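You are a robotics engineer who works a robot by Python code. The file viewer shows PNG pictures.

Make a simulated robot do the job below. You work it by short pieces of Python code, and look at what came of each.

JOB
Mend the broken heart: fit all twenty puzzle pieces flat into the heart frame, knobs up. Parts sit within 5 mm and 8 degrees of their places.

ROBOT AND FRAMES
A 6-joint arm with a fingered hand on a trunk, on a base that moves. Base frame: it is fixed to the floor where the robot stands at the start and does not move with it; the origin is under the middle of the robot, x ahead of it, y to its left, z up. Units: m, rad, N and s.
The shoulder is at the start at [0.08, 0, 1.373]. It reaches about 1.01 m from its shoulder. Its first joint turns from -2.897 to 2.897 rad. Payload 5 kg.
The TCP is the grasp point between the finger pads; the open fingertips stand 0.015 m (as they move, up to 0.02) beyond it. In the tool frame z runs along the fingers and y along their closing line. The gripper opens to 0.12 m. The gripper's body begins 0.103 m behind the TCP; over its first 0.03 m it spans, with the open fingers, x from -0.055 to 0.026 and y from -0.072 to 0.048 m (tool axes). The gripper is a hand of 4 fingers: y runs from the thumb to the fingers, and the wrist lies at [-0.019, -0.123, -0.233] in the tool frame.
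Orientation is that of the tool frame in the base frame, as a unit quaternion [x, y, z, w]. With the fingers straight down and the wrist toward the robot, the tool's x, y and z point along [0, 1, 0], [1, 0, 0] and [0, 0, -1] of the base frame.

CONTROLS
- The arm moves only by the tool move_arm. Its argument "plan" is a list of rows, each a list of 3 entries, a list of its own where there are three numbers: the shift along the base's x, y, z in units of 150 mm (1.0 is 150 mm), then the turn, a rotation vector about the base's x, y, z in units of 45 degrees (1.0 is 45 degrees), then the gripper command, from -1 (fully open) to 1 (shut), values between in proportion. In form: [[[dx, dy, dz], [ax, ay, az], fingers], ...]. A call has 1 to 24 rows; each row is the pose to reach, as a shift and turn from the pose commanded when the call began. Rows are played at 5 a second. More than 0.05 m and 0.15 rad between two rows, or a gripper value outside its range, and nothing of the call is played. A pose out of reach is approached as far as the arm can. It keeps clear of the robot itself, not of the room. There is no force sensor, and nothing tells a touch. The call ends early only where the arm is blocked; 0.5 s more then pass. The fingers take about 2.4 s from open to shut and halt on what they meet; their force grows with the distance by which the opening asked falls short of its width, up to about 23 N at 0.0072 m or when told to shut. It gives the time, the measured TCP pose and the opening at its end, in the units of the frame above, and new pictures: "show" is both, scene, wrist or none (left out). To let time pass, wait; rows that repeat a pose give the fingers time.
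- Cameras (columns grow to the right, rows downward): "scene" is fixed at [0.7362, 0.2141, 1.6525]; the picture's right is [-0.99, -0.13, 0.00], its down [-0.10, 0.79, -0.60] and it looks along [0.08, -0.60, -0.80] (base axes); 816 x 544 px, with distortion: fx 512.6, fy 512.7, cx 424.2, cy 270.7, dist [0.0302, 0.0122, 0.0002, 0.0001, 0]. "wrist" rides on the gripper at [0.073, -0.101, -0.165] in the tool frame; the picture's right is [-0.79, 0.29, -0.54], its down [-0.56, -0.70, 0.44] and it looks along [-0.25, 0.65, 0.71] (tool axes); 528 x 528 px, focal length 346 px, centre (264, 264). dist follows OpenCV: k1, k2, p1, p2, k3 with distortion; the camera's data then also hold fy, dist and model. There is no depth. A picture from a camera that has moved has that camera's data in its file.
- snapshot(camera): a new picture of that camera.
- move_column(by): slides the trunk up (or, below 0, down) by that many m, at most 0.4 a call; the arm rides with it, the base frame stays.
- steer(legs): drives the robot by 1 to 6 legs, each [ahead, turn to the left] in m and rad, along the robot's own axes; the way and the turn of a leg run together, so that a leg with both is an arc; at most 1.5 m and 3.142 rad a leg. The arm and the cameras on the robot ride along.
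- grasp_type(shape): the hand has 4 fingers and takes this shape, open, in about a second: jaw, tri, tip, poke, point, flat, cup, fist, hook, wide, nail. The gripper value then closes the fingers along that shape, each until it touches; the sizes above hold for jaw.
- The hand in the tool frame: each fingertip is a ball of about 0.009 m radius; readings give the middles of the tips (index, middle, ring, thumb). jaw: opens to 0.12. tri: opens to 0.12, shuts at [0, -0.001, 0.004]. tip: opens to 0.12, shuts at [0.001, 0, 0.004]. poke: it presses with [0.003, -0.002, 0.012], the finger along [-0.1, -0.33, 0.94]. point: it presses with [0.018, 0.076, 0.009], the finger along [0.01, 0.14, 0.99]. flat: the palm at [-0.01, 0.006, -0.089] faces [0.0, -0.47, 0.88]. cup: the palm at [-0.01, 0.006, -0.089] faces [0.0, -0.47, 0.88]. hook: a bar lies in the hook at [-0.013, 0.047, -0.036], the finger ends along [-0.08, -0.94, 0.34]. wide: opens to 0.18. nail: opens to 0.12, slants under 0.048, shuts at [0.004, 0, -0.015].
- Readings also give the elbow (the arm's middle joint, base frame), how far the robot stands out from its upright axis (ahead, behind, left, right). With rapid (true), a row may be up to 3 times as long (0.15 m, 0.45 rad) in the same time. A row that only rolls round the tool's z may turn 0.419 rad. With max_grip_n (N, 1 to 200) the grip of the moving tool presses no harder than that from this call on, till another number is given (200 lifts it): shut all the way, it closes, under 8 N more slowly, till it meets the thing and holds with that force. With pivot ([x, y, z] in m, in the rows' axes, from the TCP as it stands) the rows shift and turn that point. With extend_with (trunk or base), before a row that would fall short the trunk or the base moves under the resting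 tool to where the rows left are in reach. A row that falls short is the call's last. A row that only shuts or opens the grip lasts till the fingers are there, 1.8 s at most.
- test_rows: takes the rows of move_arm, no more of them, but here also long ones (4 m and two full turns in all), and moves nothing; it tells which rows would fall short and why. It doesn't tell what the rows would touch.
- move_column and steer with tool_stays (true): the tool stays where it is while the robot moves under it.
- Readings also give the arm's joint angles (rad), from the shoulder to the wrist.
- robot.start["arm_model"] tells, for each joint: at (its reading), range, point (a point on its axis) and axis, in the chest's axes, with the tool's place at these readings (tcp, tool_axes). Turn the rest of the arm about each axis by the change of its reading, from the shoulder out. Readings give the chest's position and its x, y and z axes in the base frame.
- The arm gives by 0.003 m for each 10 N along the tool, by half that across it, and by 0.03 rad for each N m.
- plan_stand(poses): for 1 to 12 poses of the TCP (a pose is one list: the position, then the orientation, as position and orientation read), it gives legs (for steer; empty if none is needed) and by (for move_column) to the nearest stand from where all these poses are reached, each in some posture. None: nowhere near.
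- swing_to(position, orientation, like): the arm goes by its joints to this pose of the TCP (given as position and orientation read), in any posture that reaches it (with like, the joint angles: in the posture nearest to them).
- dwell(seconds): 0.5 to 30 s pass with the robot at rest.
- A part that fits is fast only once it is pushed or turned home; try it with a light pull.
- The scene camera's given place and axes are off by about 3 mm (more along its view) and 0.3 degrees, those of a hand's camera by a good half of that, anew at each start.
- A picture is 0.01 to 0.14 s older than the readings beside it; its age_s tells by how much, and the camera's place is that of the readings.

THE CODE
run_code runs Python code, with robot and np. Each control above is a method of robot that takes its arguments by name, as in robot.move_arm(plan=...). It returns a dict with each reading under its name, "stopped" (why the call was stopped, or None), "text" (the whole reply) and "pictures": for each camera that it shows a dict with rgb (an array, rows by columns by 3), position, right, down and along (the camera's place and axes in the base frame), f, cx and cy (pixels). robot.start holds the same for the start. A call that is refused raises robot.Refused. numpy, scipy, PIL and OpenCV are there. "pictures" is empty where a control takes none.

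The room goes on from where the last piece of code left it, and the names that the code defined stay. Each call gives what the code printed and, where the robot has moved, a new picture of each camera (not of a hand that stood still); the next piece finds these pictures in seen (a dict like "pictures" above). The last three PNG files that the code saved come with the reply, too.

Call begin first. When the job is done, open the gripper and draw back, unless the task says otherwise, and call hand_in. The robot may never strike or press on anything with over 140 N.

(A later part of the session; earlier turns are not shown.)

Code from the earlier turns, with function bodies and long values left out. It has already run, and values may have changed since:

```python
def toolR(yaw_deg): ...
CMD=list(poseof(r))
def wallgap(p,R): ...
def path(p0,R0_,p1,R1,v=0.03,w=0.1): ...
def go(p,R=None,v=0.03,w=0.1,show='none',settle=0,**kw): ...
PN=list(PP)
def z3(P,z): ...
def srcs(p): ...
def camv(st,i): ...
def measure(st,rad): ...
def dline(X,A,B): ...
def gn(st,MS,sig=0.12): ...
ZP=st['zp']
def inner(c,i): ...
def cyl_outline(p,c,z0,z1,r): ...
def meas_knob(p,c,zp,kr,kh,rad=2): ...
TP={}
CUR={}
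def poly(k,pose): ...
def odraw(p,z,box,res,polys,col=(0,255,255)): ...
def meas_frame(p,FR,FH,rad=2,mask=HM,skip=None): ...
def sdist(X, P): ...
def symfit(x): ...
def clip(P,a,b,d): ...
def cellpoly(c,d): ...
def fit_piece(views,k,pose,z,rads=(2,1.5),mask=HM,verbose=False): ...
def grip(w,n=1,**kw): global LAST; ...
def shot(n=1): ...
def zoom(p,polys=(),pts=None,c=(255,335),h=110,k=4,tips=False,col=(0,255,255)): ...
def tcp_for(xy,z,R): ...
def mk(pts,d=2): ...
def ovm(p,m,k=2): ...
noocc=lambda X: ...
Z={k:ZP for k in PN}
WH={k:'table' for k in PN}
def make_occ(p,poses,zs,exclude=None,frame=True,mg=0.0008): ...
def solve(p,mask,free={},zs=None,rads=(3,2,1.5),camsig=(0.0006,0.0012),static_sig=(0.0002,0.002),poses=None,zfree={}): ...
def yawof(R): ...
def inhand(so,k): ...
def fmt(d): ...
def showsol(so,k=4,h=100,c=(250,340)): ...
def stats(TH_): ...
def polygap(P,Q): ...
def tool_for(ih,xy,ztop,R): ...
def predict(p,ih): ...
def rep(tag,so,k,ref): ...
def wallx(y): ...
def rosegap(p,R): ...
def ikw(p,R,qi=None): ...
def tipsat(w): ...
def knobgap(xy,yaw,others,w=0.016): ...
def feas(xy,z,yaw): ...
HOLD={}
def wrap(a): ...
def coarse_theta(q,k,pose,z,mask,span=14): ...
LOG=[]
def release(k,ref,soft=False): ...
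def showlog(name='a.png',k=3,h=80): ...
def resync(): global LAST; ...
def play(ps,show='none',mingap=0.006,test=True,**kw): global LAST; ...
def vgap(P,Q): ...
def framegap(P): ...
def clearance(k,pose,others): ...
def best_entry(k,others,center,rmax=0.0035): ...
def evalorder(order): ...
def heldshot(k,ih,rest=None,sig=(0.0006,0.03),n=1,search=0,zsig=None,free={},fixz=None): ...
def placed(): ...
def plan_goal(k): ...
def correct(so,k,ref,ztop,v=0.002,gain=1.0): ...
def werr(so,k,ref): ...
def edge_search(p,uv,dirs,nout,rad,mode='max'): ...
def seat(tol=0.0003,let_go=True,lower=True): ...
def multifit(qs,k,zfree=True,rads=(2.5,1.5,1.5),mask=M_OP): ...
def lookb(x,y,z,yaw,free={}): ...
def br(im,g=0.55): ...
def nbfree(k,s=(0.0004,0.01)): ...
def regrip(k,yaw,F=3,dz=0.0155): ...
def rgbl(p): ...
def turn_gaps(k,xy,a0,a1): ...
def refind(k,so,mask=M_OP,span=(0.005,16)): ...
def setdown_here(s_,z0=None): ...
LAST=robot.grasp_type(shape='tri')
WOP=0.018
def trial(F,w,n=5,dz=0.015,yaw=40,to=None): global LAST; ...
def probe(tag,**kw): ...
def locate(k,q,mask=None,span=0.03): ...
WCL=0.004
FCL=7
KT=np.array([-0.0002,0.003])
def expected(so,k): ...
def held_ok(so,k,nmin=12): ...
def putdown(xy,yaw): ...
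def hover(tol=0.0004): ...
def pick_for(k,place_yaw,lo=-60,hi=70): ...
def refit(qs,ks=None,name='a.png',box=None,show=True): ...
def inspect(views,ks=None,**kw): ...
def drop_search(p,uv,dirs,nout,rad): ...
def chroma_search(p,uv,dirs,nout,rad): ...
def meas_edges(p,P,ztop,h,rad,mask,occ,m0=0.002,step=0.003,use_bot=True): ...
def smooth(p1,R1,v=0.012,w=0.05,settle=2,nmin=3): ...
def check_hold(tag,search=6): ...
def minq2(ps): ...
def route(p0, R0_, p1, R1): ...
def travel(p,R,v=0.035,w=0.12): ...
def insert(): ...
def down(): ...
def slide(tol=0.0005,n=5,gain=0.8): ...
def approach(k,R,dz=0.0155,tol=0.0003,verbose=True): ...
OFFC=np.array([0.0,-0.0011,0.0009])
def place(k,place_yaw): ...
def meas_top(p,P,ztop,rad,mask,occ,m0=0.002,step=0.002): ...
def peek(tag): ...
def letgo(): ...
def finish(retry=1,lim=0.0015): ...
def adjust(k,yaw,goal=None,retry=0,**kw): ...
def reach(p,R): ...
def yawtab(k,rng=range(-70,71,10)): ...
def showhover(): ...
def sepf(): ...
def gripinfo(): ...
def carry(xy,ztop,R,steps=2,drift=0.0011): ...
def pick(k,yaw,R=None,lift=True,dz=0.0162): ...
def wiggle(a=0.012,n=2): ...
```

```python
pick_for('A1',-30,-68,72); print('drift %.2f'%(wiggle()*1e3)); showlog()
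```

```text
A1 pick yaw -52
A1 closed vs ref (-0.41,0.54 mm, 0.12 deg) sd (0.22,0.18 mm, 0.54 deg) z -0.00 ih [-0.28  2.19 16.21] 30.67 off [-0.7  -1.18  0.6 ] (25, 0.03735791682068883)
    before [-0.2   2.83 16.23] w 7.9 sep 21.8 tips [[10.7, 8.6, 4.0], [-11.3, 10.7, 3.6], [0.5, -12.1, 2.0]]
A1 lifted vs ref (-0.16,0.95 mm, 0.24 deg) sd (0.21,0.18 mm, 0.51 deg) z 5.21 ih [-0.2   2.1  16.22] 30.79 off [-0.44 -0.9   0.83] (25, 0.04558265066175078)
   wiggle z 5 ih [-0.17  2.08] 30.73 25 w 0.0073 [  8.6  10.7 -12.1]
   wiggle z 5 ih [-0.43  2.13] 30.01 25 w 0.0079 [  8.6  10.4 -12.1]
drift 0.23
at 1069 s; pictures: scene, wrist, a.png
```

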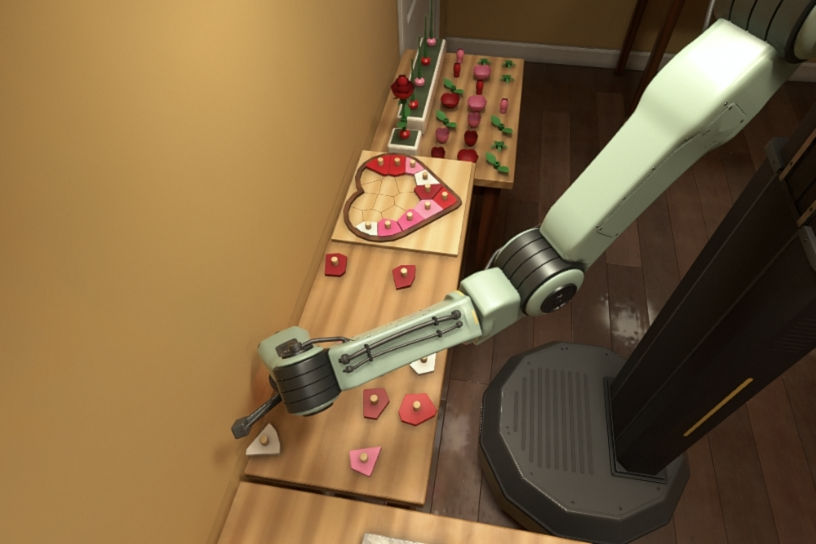

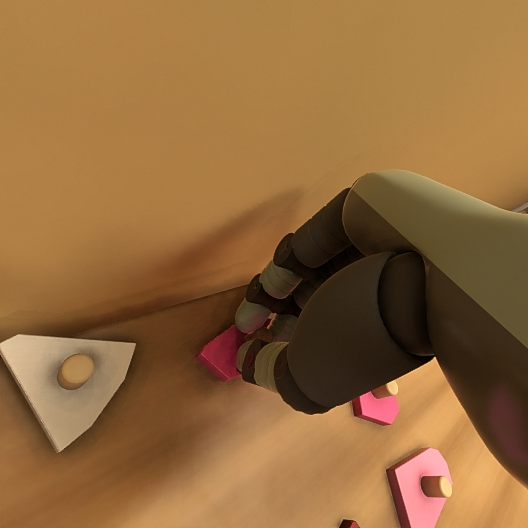

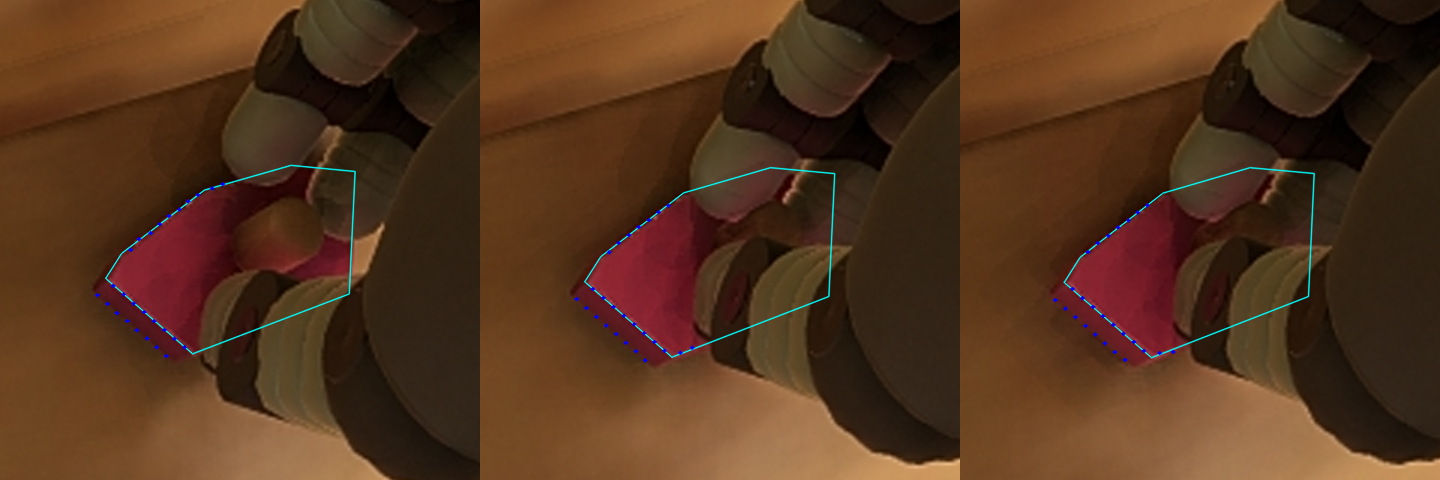

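```python
hover(); showhover()
```

```text
A1 cell 1 goal bias [0.19 0.18] gaps: frame 0.34 [1.75] entry [-1.8 -3. ] clearance 2.06
place yaw -30.0 knob gap 10.6 wall gap 18.8
   lift z 26 ih [-0.41  2.07] 29.95 25 w 0.0079 [  8.6  10.4 -12.1]
   lift z 46 ih [-0.78  2.25] 30.85 25 w 0.0079 [  8.6  10.4 -12.1]
   over z 40 ih [-0.82  0.66] 32.43 29 w 0.0048 [  9.5  10.4 -13.8]
over vs ref (-2.05,0.40 mm, 2.32 deg) sd (0.16,0.11 mm, 0.44 deg) z 40.09 ih [-0.82  0.66 16.29] 32.43 off [-0.66 -1.4   1.79] (29, 0.0495402261537041)
hover vs ref (0.01,0.73 mm, -2.19 deg) sd (0.16,0.10 mm, 0.44 deg) z 22.08 ih [-0.66  0.46 16.29] 30.5 off [-0.65 -0.95  1.18] (28, 0.05296877089356461)
hover vs ref (0.10,0.84 mm, -0.21 deg) sd (0.15,0.10 mm, 0.44 deg) z 22.87 ih [-0.47  0.39 16.31] 30.99 off [-0.58 -0.53  1.38] (28, 0.048715738850601965)
hover vs ref (0.25,0.47 mm, 3.16 deg) sd (0.18,0.11 mm, 0.49 deg) z 22.79 ih [ 0.06  0.03 16.28] 34.37 off [-0.33 -0.96  1.44] (30, 0.07429661857895169)
hover vs ref (0.34,0.47 mm, 1.92 deg) sd (0.17,0.11 mm, 0.48 deg) z 22.60 ih [ 0.22  0.07 16.26] 34.78 off [-0.2  -0.73  1.31] (29, 0.09442447047141624)
at 1087 s; pictures: scene, wrist, b.png
```

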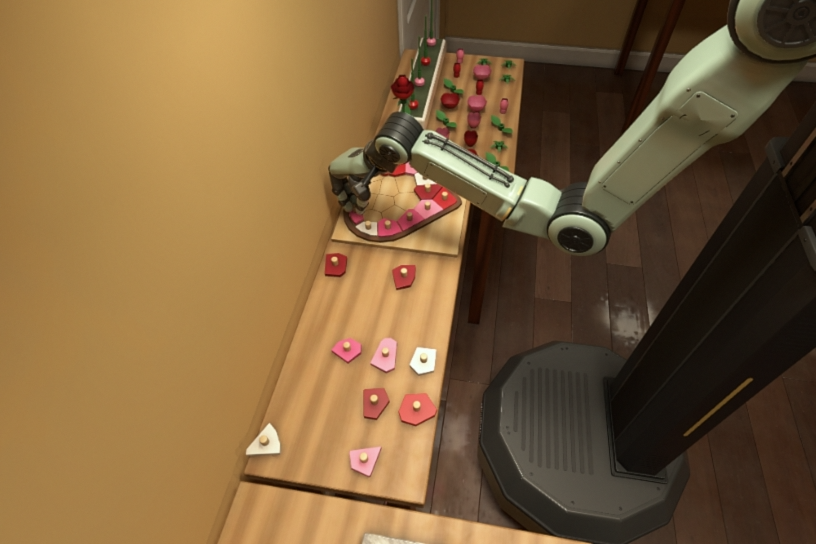

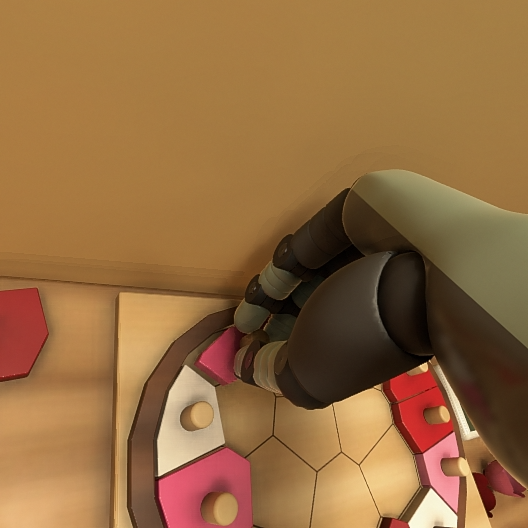

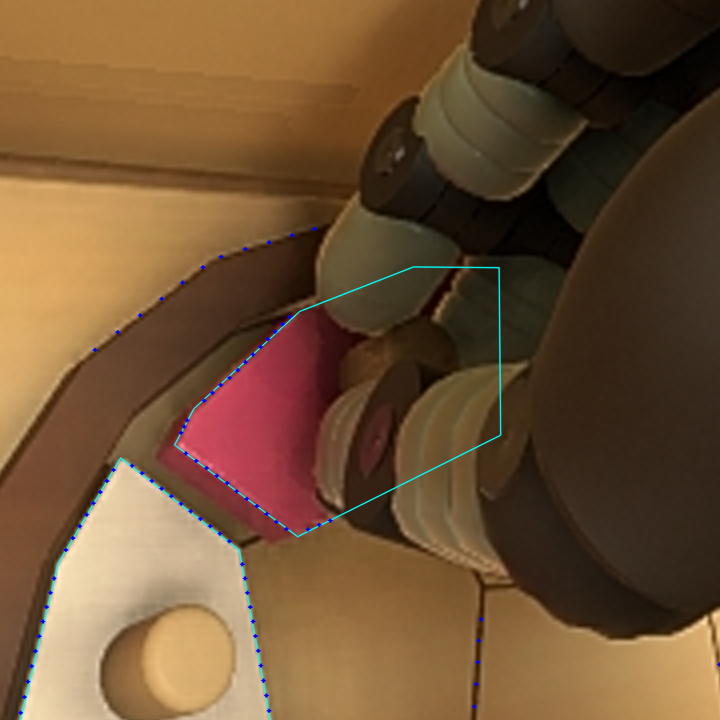

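```python
KT0=np.array(KT)
def held_ok(so,k,nmin=12):
    n,med=so['info'].get(k,(0,9))
    if n<nmin or med>0.3 or np.linalg.norm(so['ih'][:2]-[0,0.002])>0.004:
        LOG.append(so); showlog(); raise RuntimeError('held piece not seen well: %s %s %s %s'%(n,med,LAST['width'],so['ih']))
insert(); slide(); finish(); showlog()
```

```text
in vs ref (0.87,0.22 mm, 2.19 deg) sd (0.15,0.10 mm, 0.43 deg) z 15.10 ih [ 0.19  0.28 16.27] 35.07 off [ 0.19 -0.84  1.22] (29, 0.0733228994961655)
down vs ref (0.87,-0.81 mm, 1.59 deg) sd (0.15,0.11 mm, 0.43 deg) z 12.20 ih [-0.29  1.33 16.7 ] 34.45 off [-0.46 -0.89  1.85] (28, 0.07427120216051217)
slide vs ref (-0.11,-0.40 mm, 0.97 deg) sd (0.17,0.11 mm, 0.46 deg) z 12.20 ih [-0.74  1.33 16.63] 35.53 off [-0.24 -0.69  1.65] (29, 0.07517571454750648)
slide vs ref (-0.28,-0.42 mm, 0.61 deg) sd (0.16,0.11 mm, 0.46 deg) z 12.20 ih [-0.7   1.44 16.54] 35.99 off [-0.57 -1.03  1.56] (29, 0.06378433159223533)
slide vs ref (0.16,0.61 mm, 0.03 deg) sd (0.17,0.11 mm, 0.48 deg) z 12.20 ih [-0.63  1.43 16.52] 35.9 off [-0.39 -0.41  1.54] (29, 0.07405322328315686)
let go vs ref (-0.02,0.58 mm, -0.34 deg) sd (0.08,0.11 mm, 0.21 deg) z 12.20 ih [-0.49  1.01 55.71] 35.53 off [-0.38 -0.79  0.73] (51, 0.06658156104525584)
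   vs target (0.17,0.76 mm, -0.34 deg) frame gap -0.26 {'D0': '(0.18,-0.03 mm, -0.11 deg)'}
at 1097 s; pictures: scene, wrist, a.png
```

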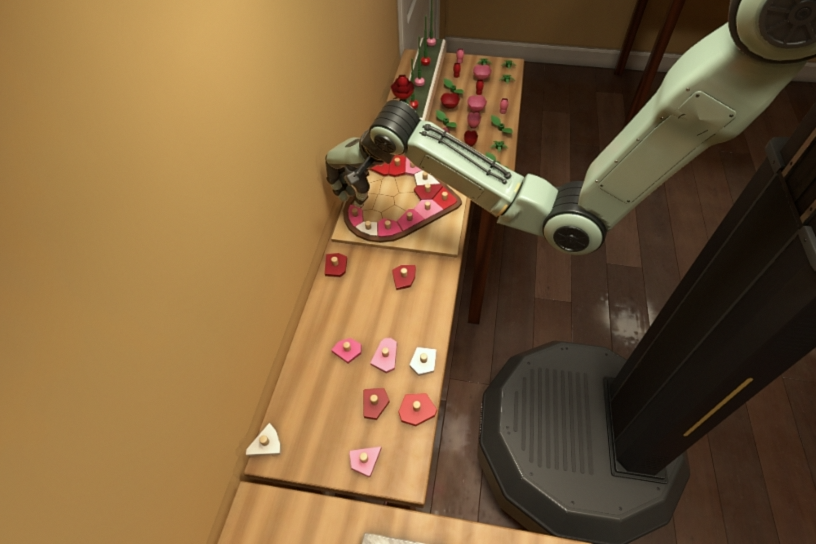

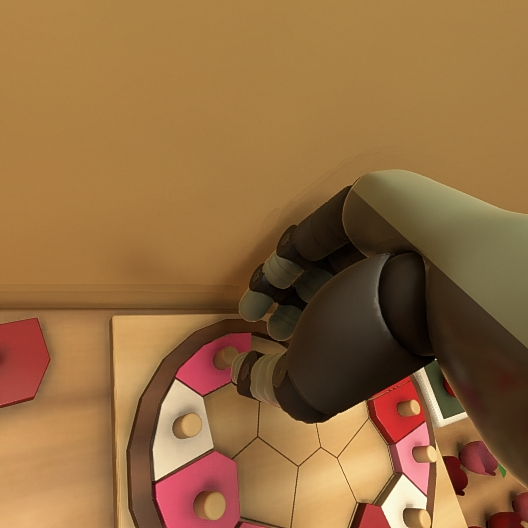

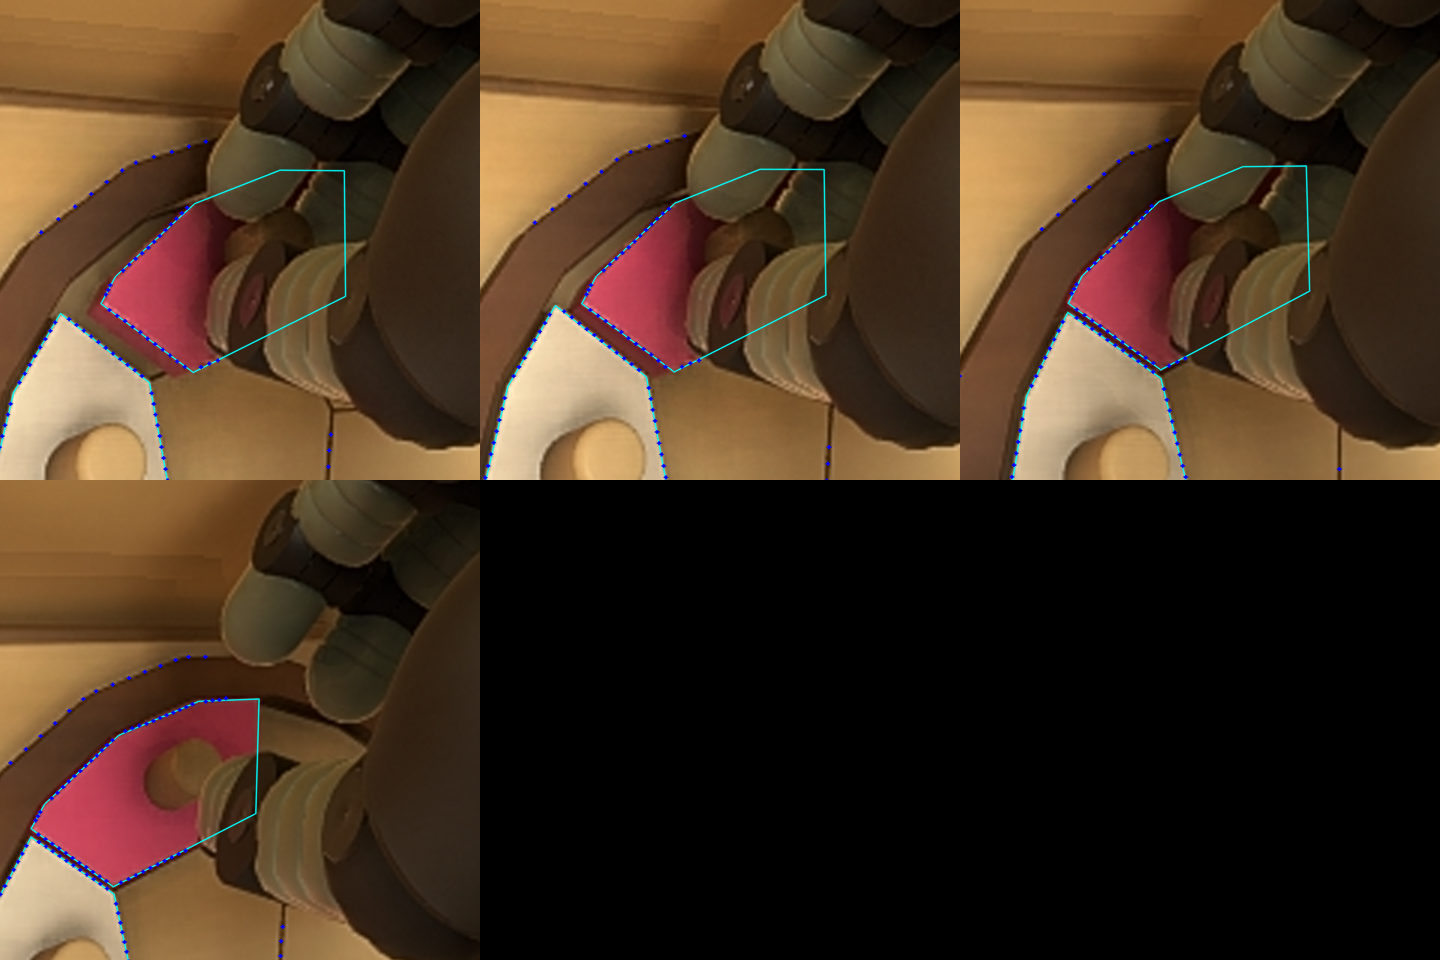

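```python
qs=inspect([(0.95,-0.57,0.885,5),(0.945,-0.56,0.885,45)],['A1','D0','B1','D4'],box=(0.85,1.02,-0.63,-0.47))
yawtab('B2',range(-70,31,10)); yawtab('C4',range(-70,71,10))
```

```text
A1 cell 1 vs target (0.24,0.62 mm, -0.36 deg) moved (0.06,-0.14 mm, -0.02 deg) n 88 med 0.04 dz -0.03 frame -0.19
D0 cell 3 vs target (-0.46,0.03 mm, 0.32 deg) moved (0.12,-0.14 mm, -0.14 deg) n 142 med 0.09 dz 0.18 frame 0.63
B1 cell 6 vs target (-0.98,-0.09 mm, -0.38 deg) moved (-0.04,0.01 mm, 0.01 deg) n 168 med 0.12 dz -0.63 frame -0.01
D4 cell 8 vs target (-2.19,-0.93 mm, 0.28 deg) moved (-0.24,0.17 mm, -0.05 deg) n 162 med 0.15 dz -1.12 frame -0.36
B2 theta 45.9 (place yaw: knob gap, wall gap | pick yaw: wall gap, q2)
   -70:   2.5   47.0 |   -24:   79.7 0.11
   -60:   6.0   63.9 |   -14:   74.8 0.08
   -50:   4.3   59.4 |    -4:   71.5 0.06
   -40:   1.9   55.9 |     6:   69.7 0.05
   -30:   0.5   53.7 |    16:   69.6 0.05
   -20:   0.4   50.1 |    26:   71.1 0.07
   -10:   1.7   45.8 |    36:   71.9 0.09
     0:   4.1   43.1 |    46:   70.9 0.13
    10:   6.5   42.0 |    56:   71.6 0.17
    20:   3.7   42.5 |    66:   72.1 0.22
    30:   1.6   44.7 |    76:   73.5 0.28
C4 theta -155.9 (place yaw: knob gap, wall gap | pick yaw: wall gap, q2)
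   -70:  17.7   20.3 |  -226:   34.4 nan
   -60:  21.5   37.3 |  -216:   23.2 nan
   -50:  25.6   32.7 |  -206:   15.4 nan
   -40:  30.0   29.2 |  -196:   11.3 nan
   -30:  33.7   27.0 |  -186:   11.1 nan
   -20:  30.5   23.4 |  -176:   14.8 nan
   -10:  27.3   19.1 |  -166:   22.2 nan
     0:  24.3   16.4 |  -156:   33.2 nan
    10:  21.5   15.3 |  -146:   38.0 nan
    20:  19.0   15.8 |  -136:   40.6 nan
    30:  17.1   18.0 |  -126:   47.4 nan
    40:  16.2   17.2 |  -116:   58.1 nan
    50:  16.3   16.9 |  -106:   72.5 nan
    60:  17.4   17.9 |   -96:   90.2 nan
    70:  19.4   18.4 |   -86:  110.5 nan
at 1102 s; pictures: scene, wrist, a.png
```

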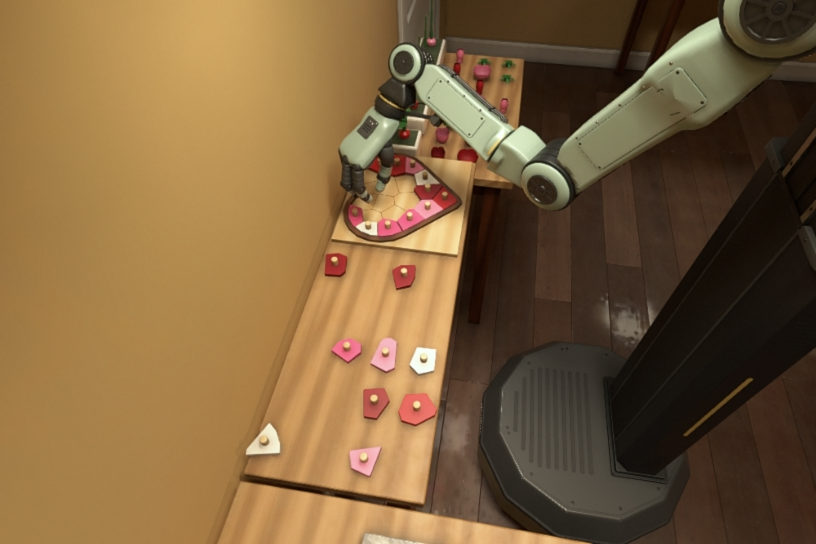

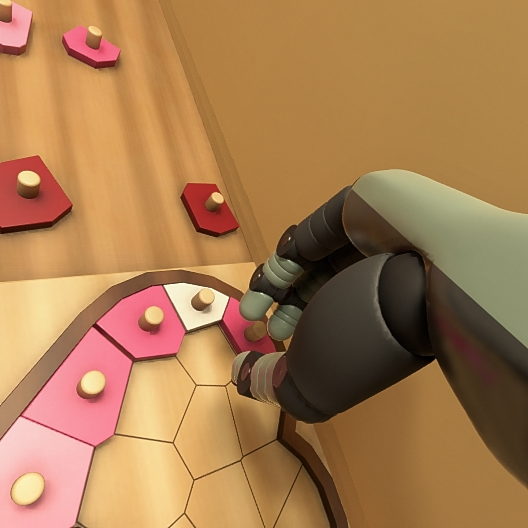

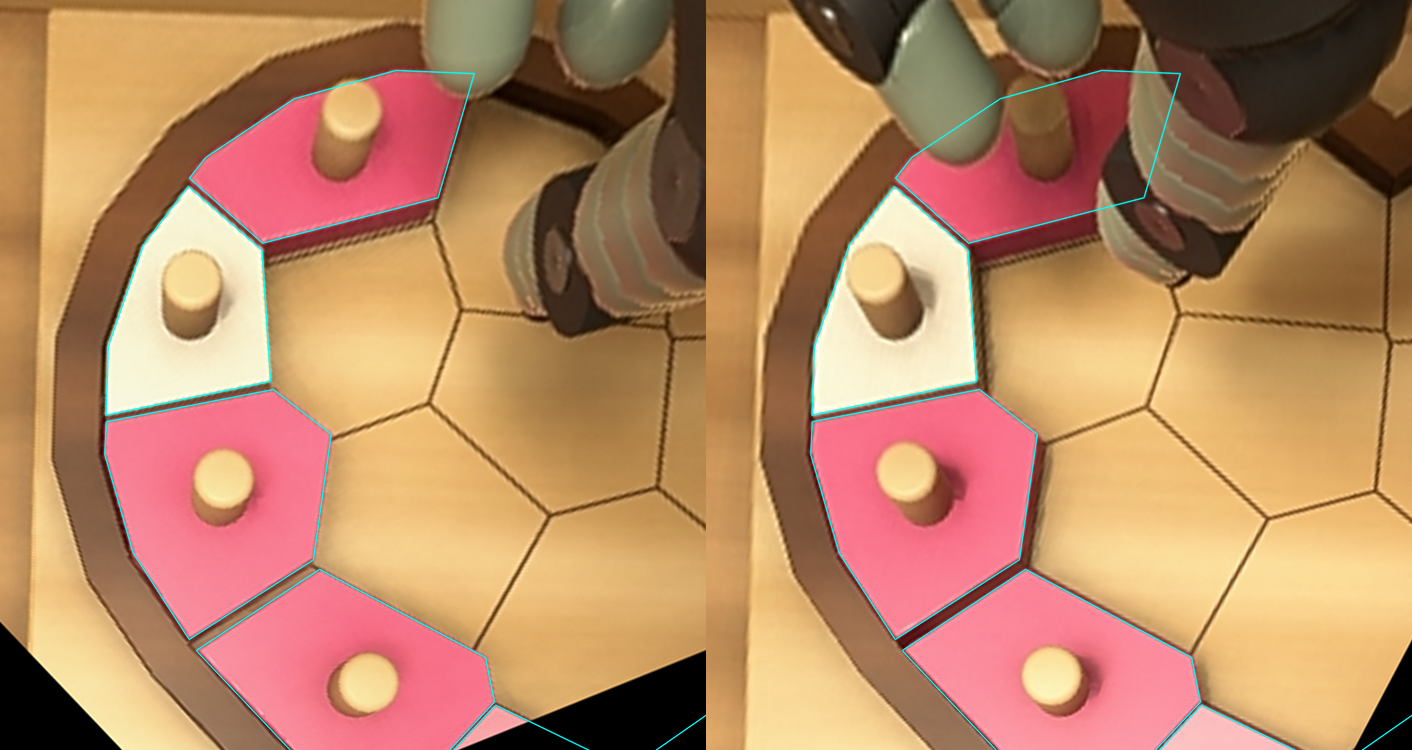

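```python
pick_for('B2',9,-68,72); print('drift %.2f'%(wiggle()*1e3)); showlog(); print('place yaw',-np.degrees(HOLD['ih'][3]))
```

```text
B2 pick yaw 55
B2 closed vs ref (-0.40,0.21 mm, 2.83 deg) sd (0.15,0.14 mm, 0.34 deg) z 0.00 ih [ 0.19  2.48 16.46] -5.61 off [-0.48 -0.99  1.51] (43, 0.04774806605285613)
    before [-0.28  2.5  16.41] w 5.0 sep 23.1 tips [[12.0, 9.4, 3.7], [-10.9, 10.0, 3.8], [0.1, -13.4, 2.8]]
B2 lifted vs ref (0.01,-1.14 mm, 1.53 deg) sd (0.15,0.14 mm, 0.37 deg) z 4.32 ih [-0.33  2.36 16.52] -6.92 off [-0.41 -1.94  0.88] (44, 0.09011724366965804)
   wiggle z 5 ih [-0.35  2.36] -6.94 44 w 0.0065 [ 10.1  10.  -12.1]
   wiggle z 5 ih [-0.38  2.4 ] -6.9 44 w 0.0065 [ 10.1  10.  -12.1]
drift 0.06
place yaw 6.898555005369758
at 1115 s; pictures: scene, wrist, a.png
```

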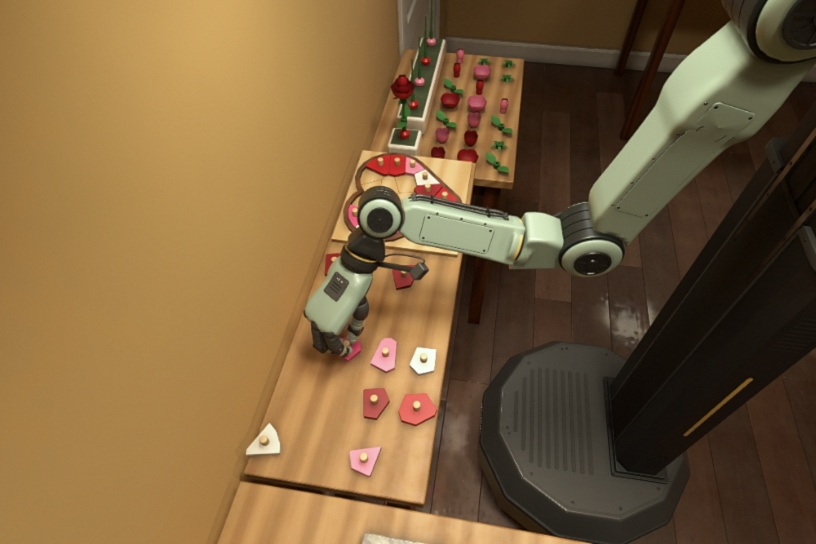

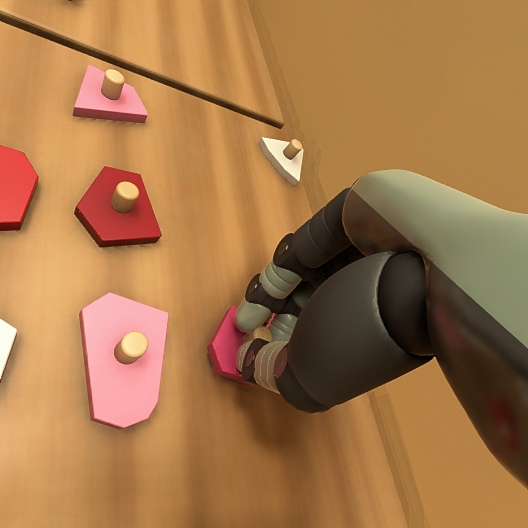

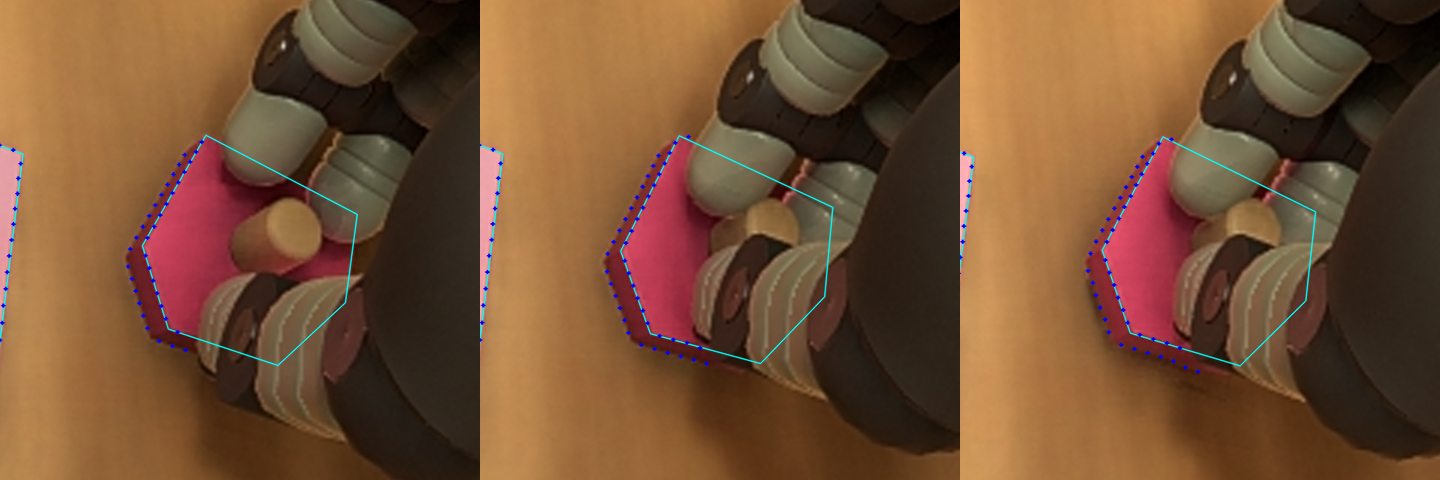

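```python
hover(); showhover()
```

```text
B2 cell 4 goal bias [0.4  0.41] gaps: frame 23.21 [0.97 1.95 0.78] entry [-1.2 -3.3] clearance 2.98
place yaw 6.9 knob gap 5.9 wall gap 42.3
   lift z 26 ih [-0.31  2.64] -5.27 42 w 0.0064 [ 10.1  10.  -12.1]
   lift z 46 ih [-0.47  2.68] -5.51 42 w 0.0064 [ 10.1  10.  -12.1]
   over z 39 ih [-0.45  2.38] -5.37 21 w 0.0044 [  8.6   9.5 -12.1]
over vs ref (-0.56,-0.15 mm, 1.52 deg) sd (0.12,0.11 mm, 0.52 deg) z 39.47 ih [-0.45  2.38 16.92] -5.37 off [-0.36 -1.16  1.15] (21, 0.06216231287223131)
hover vs ref (-0.28,0.46 mm, -0.02 deg) sd (0.11,0.08 mm, 0.41 deg) z 22.09 ih [-0.46  2.39 16.92] -5.19 off [-0.64 -0.8   0.53] (27, 0.08838687425815629)
at 1128 s; pictures: scene, wrist, b.png
```

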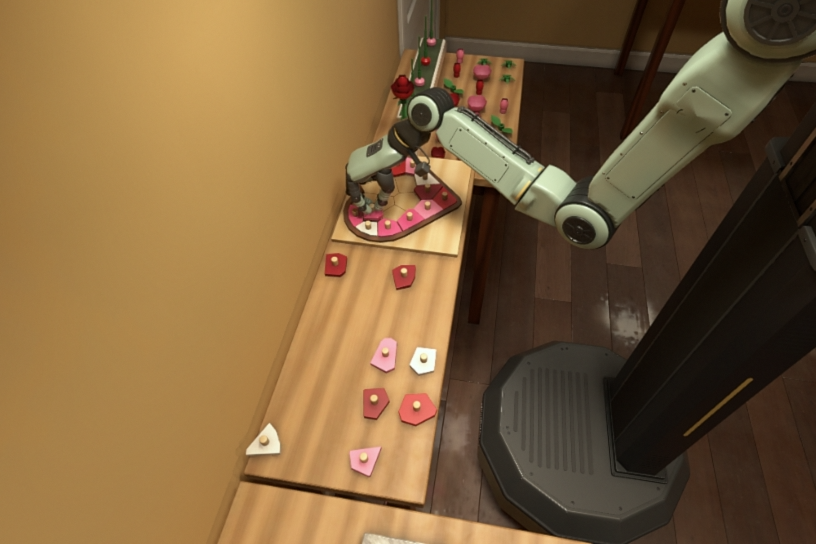

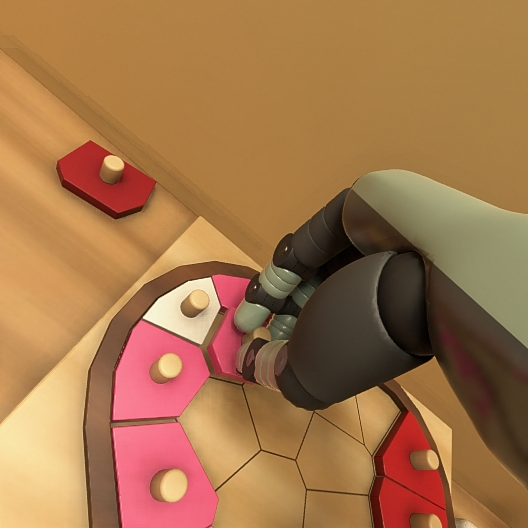

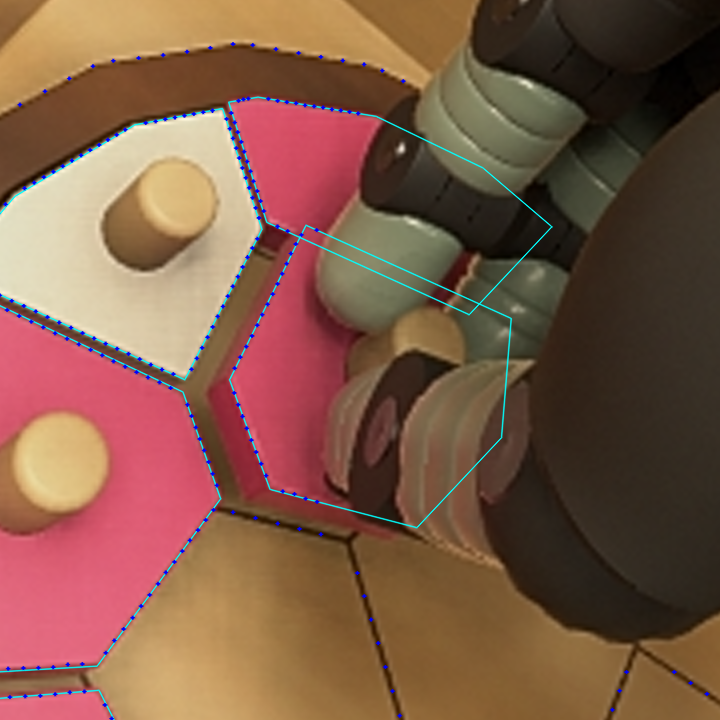

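```python
insert(); slide(); finish(); showlog()
```

```text
in vs ref (-0.28,0.26 mm, -0.20 deg) sd (0.11,0.08 mm, 0.42 deg) z 15.60 ih [-0.34  2.03 16.92] -5.36 off [-0.26 -1.08  0.94] (28, 0.08259513196725898)
down vs ref (-0.19,0.25 mm, -0.18 deg) sd (0.11,0.08 mm, 0.39 deg) z 12.20 ih [-0.26  2.13 16.89] -5.34 off [-0.26 -1.19  1.11] (27, 0.058963578533708774)
slide vs ref (-0.11,-0.30 mm, -0.39 deg) sd (0.12,0.07 mm, 0.39 deg) z 12.20 ih [-0.03  1.65 16.58] -5.55 off [ 0.19 -1.51  0.8 ] (28, 0.0474833887791963)
slide vs ref (-0.03,0.69 mm, -0.59 deg) sd (0.11,0.07 mm, 0.37 deg) z 12.20 ih [-0.01  1.82 16.44] -6.25 off [ 0.03 -0.81  0.66] (27, 0.04252179812773253)
slide vs ref (0.38,-0.64 mm, 0.99 deg) sd (0.11,0.08 mm, 0.41 deg) z 12.20 ih [-0.35  2.02 17.38] -5.16 off [ 0.18 -1.27  1.6 ] (28, 0.03394636308217584)
slide vs ref (-0.35,-0.19 mm, -0.81 deg) sd (0.11,0.08 mm, 0.45 deg) z 12.20 ih [-0.64  2.02 17.09] -6.13 off [-0.28 -1.05  1.3 ] (27, 0.07906001761541753)
let go vs ref (-0.95,-0.10 mm, -1.34 deg) sd (0.08,0.08 mm, 0.38 deg) z 12.20 ih [-0.16  1.37 56.68] -6.65 off [-0.41 -1.51  0.9 ] (50, 0.06914194519829864)
   vs target (-0.55,0.32 mm, -1.34 deg) frame gap 23.82 {'A1': '(0.02,0.20 mm, 0.15 deg)', 'B1': '(0.09,0.07 mm, 0.03 deg)', 'D0': '(0.06,0.83 mm, -0.47 deg)'}
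B2 closed vs ref (-0.32,-0.18 mm, 1.03 deg) sd (0.11,0.08 mm, 0.42 deg) z 12.20 ih [-0.31  2.67 17.12] -5.54 off [-0.66 -1.87  1.29] (27, 0.0603986672095486)
    before [-0.16  3.08 16.88] w 1.8 sep 23.6 tips [[12.1, 9.8, 5.0], [-11.4, 11.1, 4.3], [-0.5, -13.1, 3.8]]
slide vs ref (-0.06,0.58 mm, -0.38 deg) sd (0.11,0.08 mm, 0.39 deg) z 12.20 ih [-0.52  2.5  17.09] -5.69 off [-0.49 -1.04  1.27] (27, 0.05686155219974281)
slide vs ref (0.13,-0.31 mm, -0.72 deg) sd (0.11,0.08 mm, 0.39 deg) z 12.20 ih [-0.44  2.53 17.12] -6.53 off [-0.38 -1.56  1.3 ] (27, 0.04305449829912749)
slide vs ref (0.20,-0.41 mm, -0.47 deg) sd (0.11,0.08 mm, 0.42 deg) z 12.20 ih [-0.45  2.54 17.11] -6.79 off [-0.22 -1.9   1.29] (26, 0.042516092859127545)
let go vs ref (-0.29,-0.21 mm, 0.14 deg) sd (0.07,0.08 mm, 0.37 deg) z 12.20 ih [-0.99  2.16 56.69] -6.18 off [-0.58 -1.25  0.86] (49, 0.051560533039146435)
   vs target (0.11,0.21 mm, 0.14 deg) frame gap 23.56 {'A1': '(0.00,0.23 mm, 0.22 deg)', 'B1': '(0.11,0.09 mm, 0.08 deg)', 'D0': '(0.03,0.83 mm, -0.45 deg)'}
at 1155 s; pictures: scene, wrist, a.png
```

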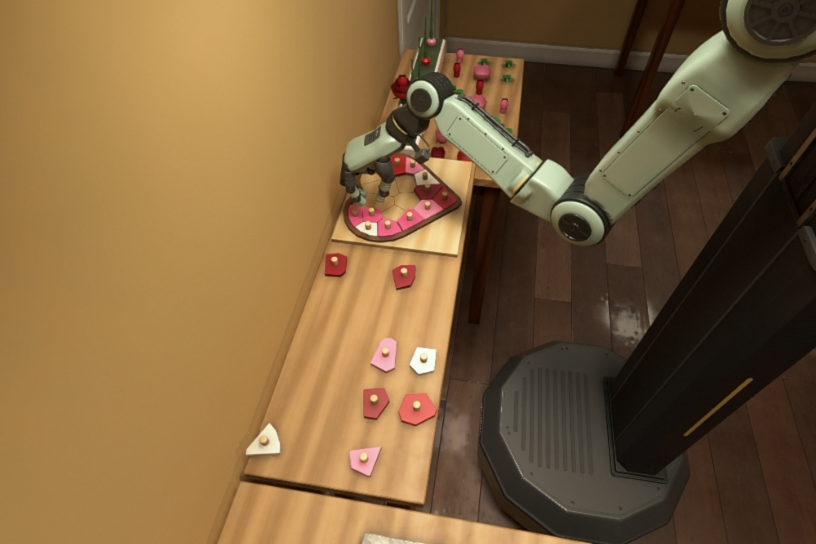

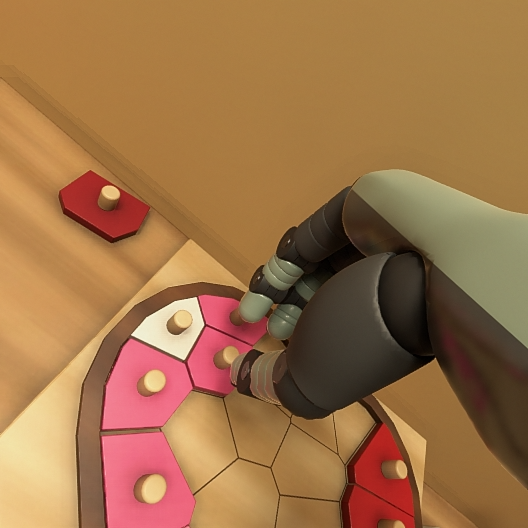

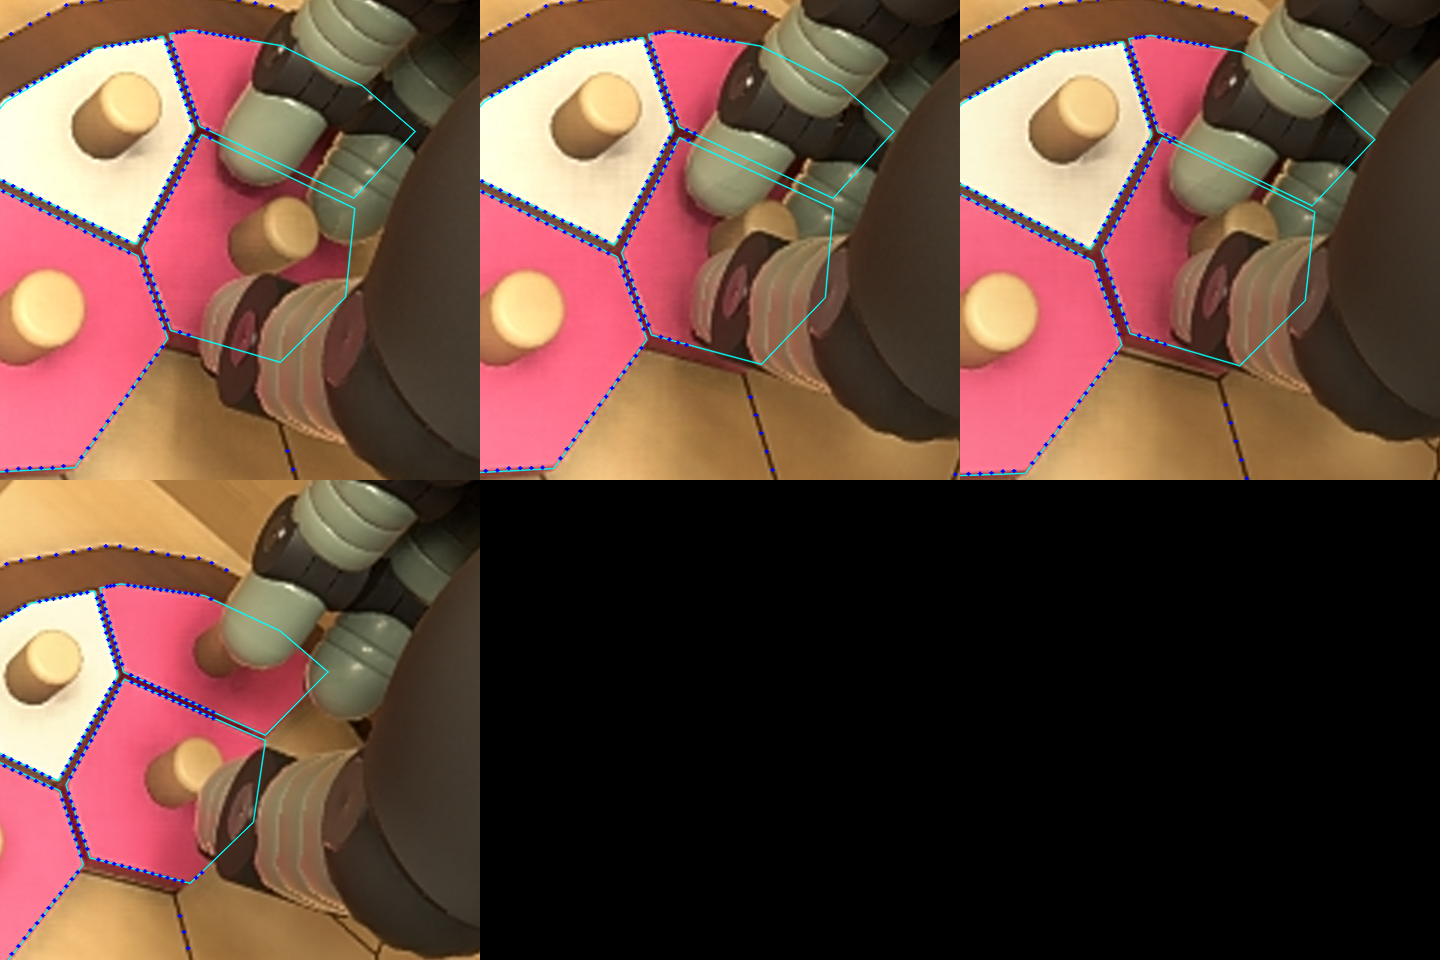

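```python
for j in ['A1','B1','D0']: CUR[j]=LOG[-1]['poses'][j]
print([ (yw,round(knobgap(TP['C4'][:2],yw,[CUR[j][:2] for j in placed()],WOP)*1e3,1)) for yw in range(-60,71,10)])
for yw in (-60,-50,-40):
    R=toolR(yw); p=np.r_[CUR['C4'][:2],ZP+0.0156]-R@np.r_[KT,0]; print(yw,minq2([(p,R)]),reach(p,R)[:30])
pick('C4',-52); print('drift %.2f'%(wiggle()*1e3)); showlog()
```

```text
[(-60, 11.2), (-50, 12.0), (-40, 14.0), (-30, 17.0), (-20, 20.8), (-10, 24.9), (0, 24.5), (10, 21.7), (20, 19.2), (30, 17.4), (40, 16.4), (50, 16.5), (60, 17.6), (70, 16.8)]
-60 -0.06311436849798668 every row is in reach
fingerti
-50 -0.10835282049052074 every row is in reach
fingerti
-40 -0.1465087931544469 every row is in reach
fingerti
C4 closed vs ref (-0.05,0.69 mm, -1.88 deg) sd (1.41,0.56 mm, 0.43 deg) z -0.00 ih [-0.4   2.45 16.5 ] -105.55 off [-0.41 -0.69  1.07] (20, 0.07323730788433595)
    before [-0.61  3.21 16.69] w 6.0 sep 23.3 tips [[10.8, 8.7, 3.8], [-11.1, 11.8, 3.3], [0.5, -13.1, 3.2]]
C4 lifted vs ref (-1.12,0.21 mm, -4.86 deg) sd (0.20,0.19 mm, 0.36 deg) z 4.96 ih [-1.32  2.22 16.41] -108.53 off [-0.6  -0.78  0.94] (30, 0.06266893411990652)
   wiggle z 5 ih [-1.18  1.56] -104.42 20 w 0.0027 [  9.2  11.8 -13.1]
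   wiggle z 5 ih [-1.12  1.4 ] -104.29 20 w 0.002 [  9.2  11.8 -13.1]
drift 0.85
at 1167 s; pictures: scene, wrist, a.png
```

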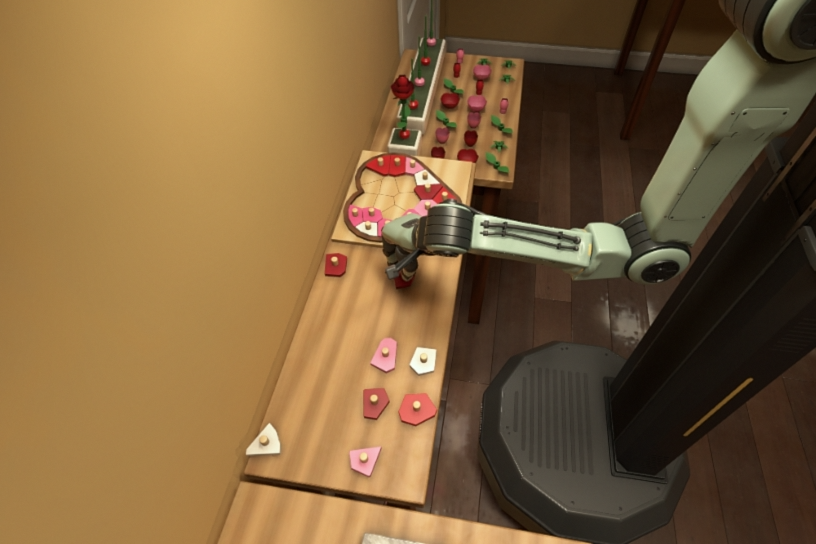

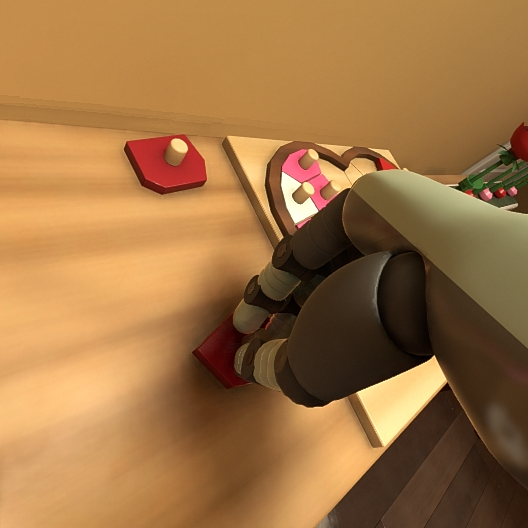

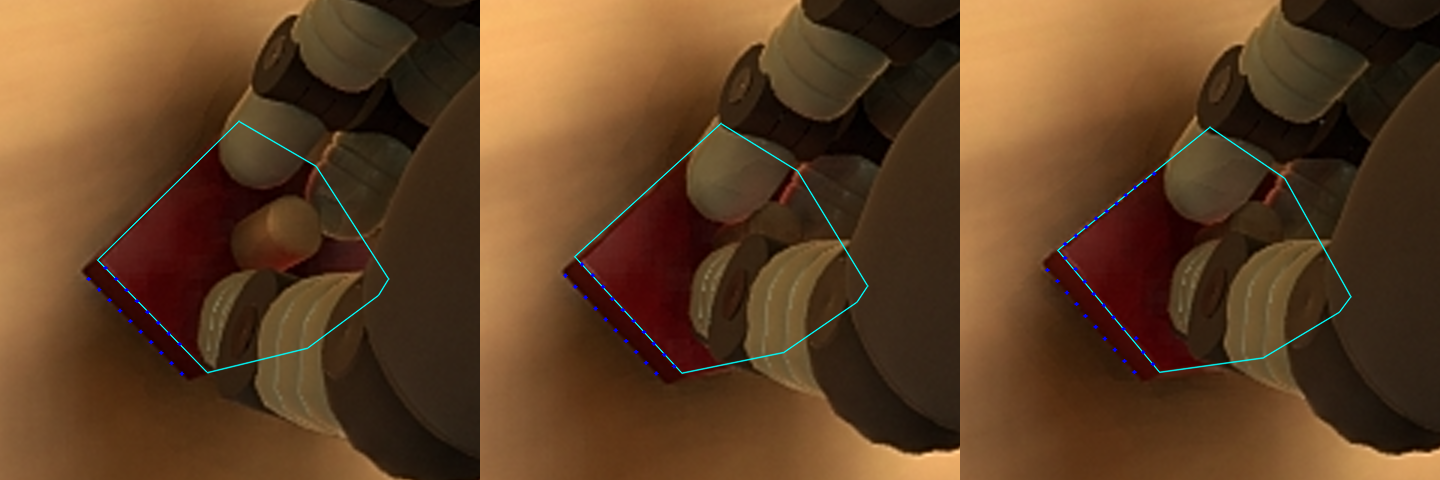

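```python
def putlow(xy,yaw):
    k=HOLD['k'];ih=HOLD['ih'];R=toolR(yaw); ref=np.r_[xy,ih[3]+np.radians(yaw)]; c=HOLD['so']['poses'][k]
    for t in np.linspace(0.15,1,8):
        m=c+np.r_[ref[:2]-c[:2],wrap(ref[2]-c[2])]*t
        assert min(polygap(poly(k,m),poly(j,CUR[j])) for j in PN if j!=k and WH[j]=='table')>0.008
    p=tool_for(ih,xy,ZP+0.005,R)-OFFC; ps=path(CMD[0],CMD[1],p,R,0.02,0.1); assert minq2(ps)>-0.24,minq2(ps)
    smooth(p,R); so=check_hold('over',14)
    go(CMD[0]+[0,0,ZP-0.0002-so['zs'][k]],v=0.0015,settle=3)
    s2=heldshot(k,so['ih'],fixz=ZP,sig=(0.001,0.03),search=6); rep(k+' down',s2,k,ref)
    CUR[k]=s2['poses'][k];Z[k]=ZP;WH[k]='table'; LOG.append(s2)
    return release(k,ref)
LOG[:]=[]; putlow((0.905,-0.345),58); showlog(); print(np.degrees(CUR['C4'][2]))
```

```text
over z 4 ih [-1.13  1.41] -104.26 20 w 0.002 [  9.2  11.8 -13.1]
C4 down vs ref (0.27,0.15 mm, -0.77 deg) sd (0.67,0.76 mm, 0.41 deg) z 0.00 ih [-1.36  2.09 16.48] -104.59 off [-0.44 -1.43  0.67] (20, 0.05188553379430454)
C4 let go vs ref (0.93,0.62 mm, -0.66 deg) sd (0.34,0.32 mm, 0.46 deg) z 0.00 ih [-1.78  3.03 46.33] -104.53 off [-0.86 -1.63  0.51] (25, 0.033744747697643865)
   shift in tool axes [-0.31  0.75] 0.11
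-46.95522792941564
at 1180 s; pictures: scene, wrist, a.png
```

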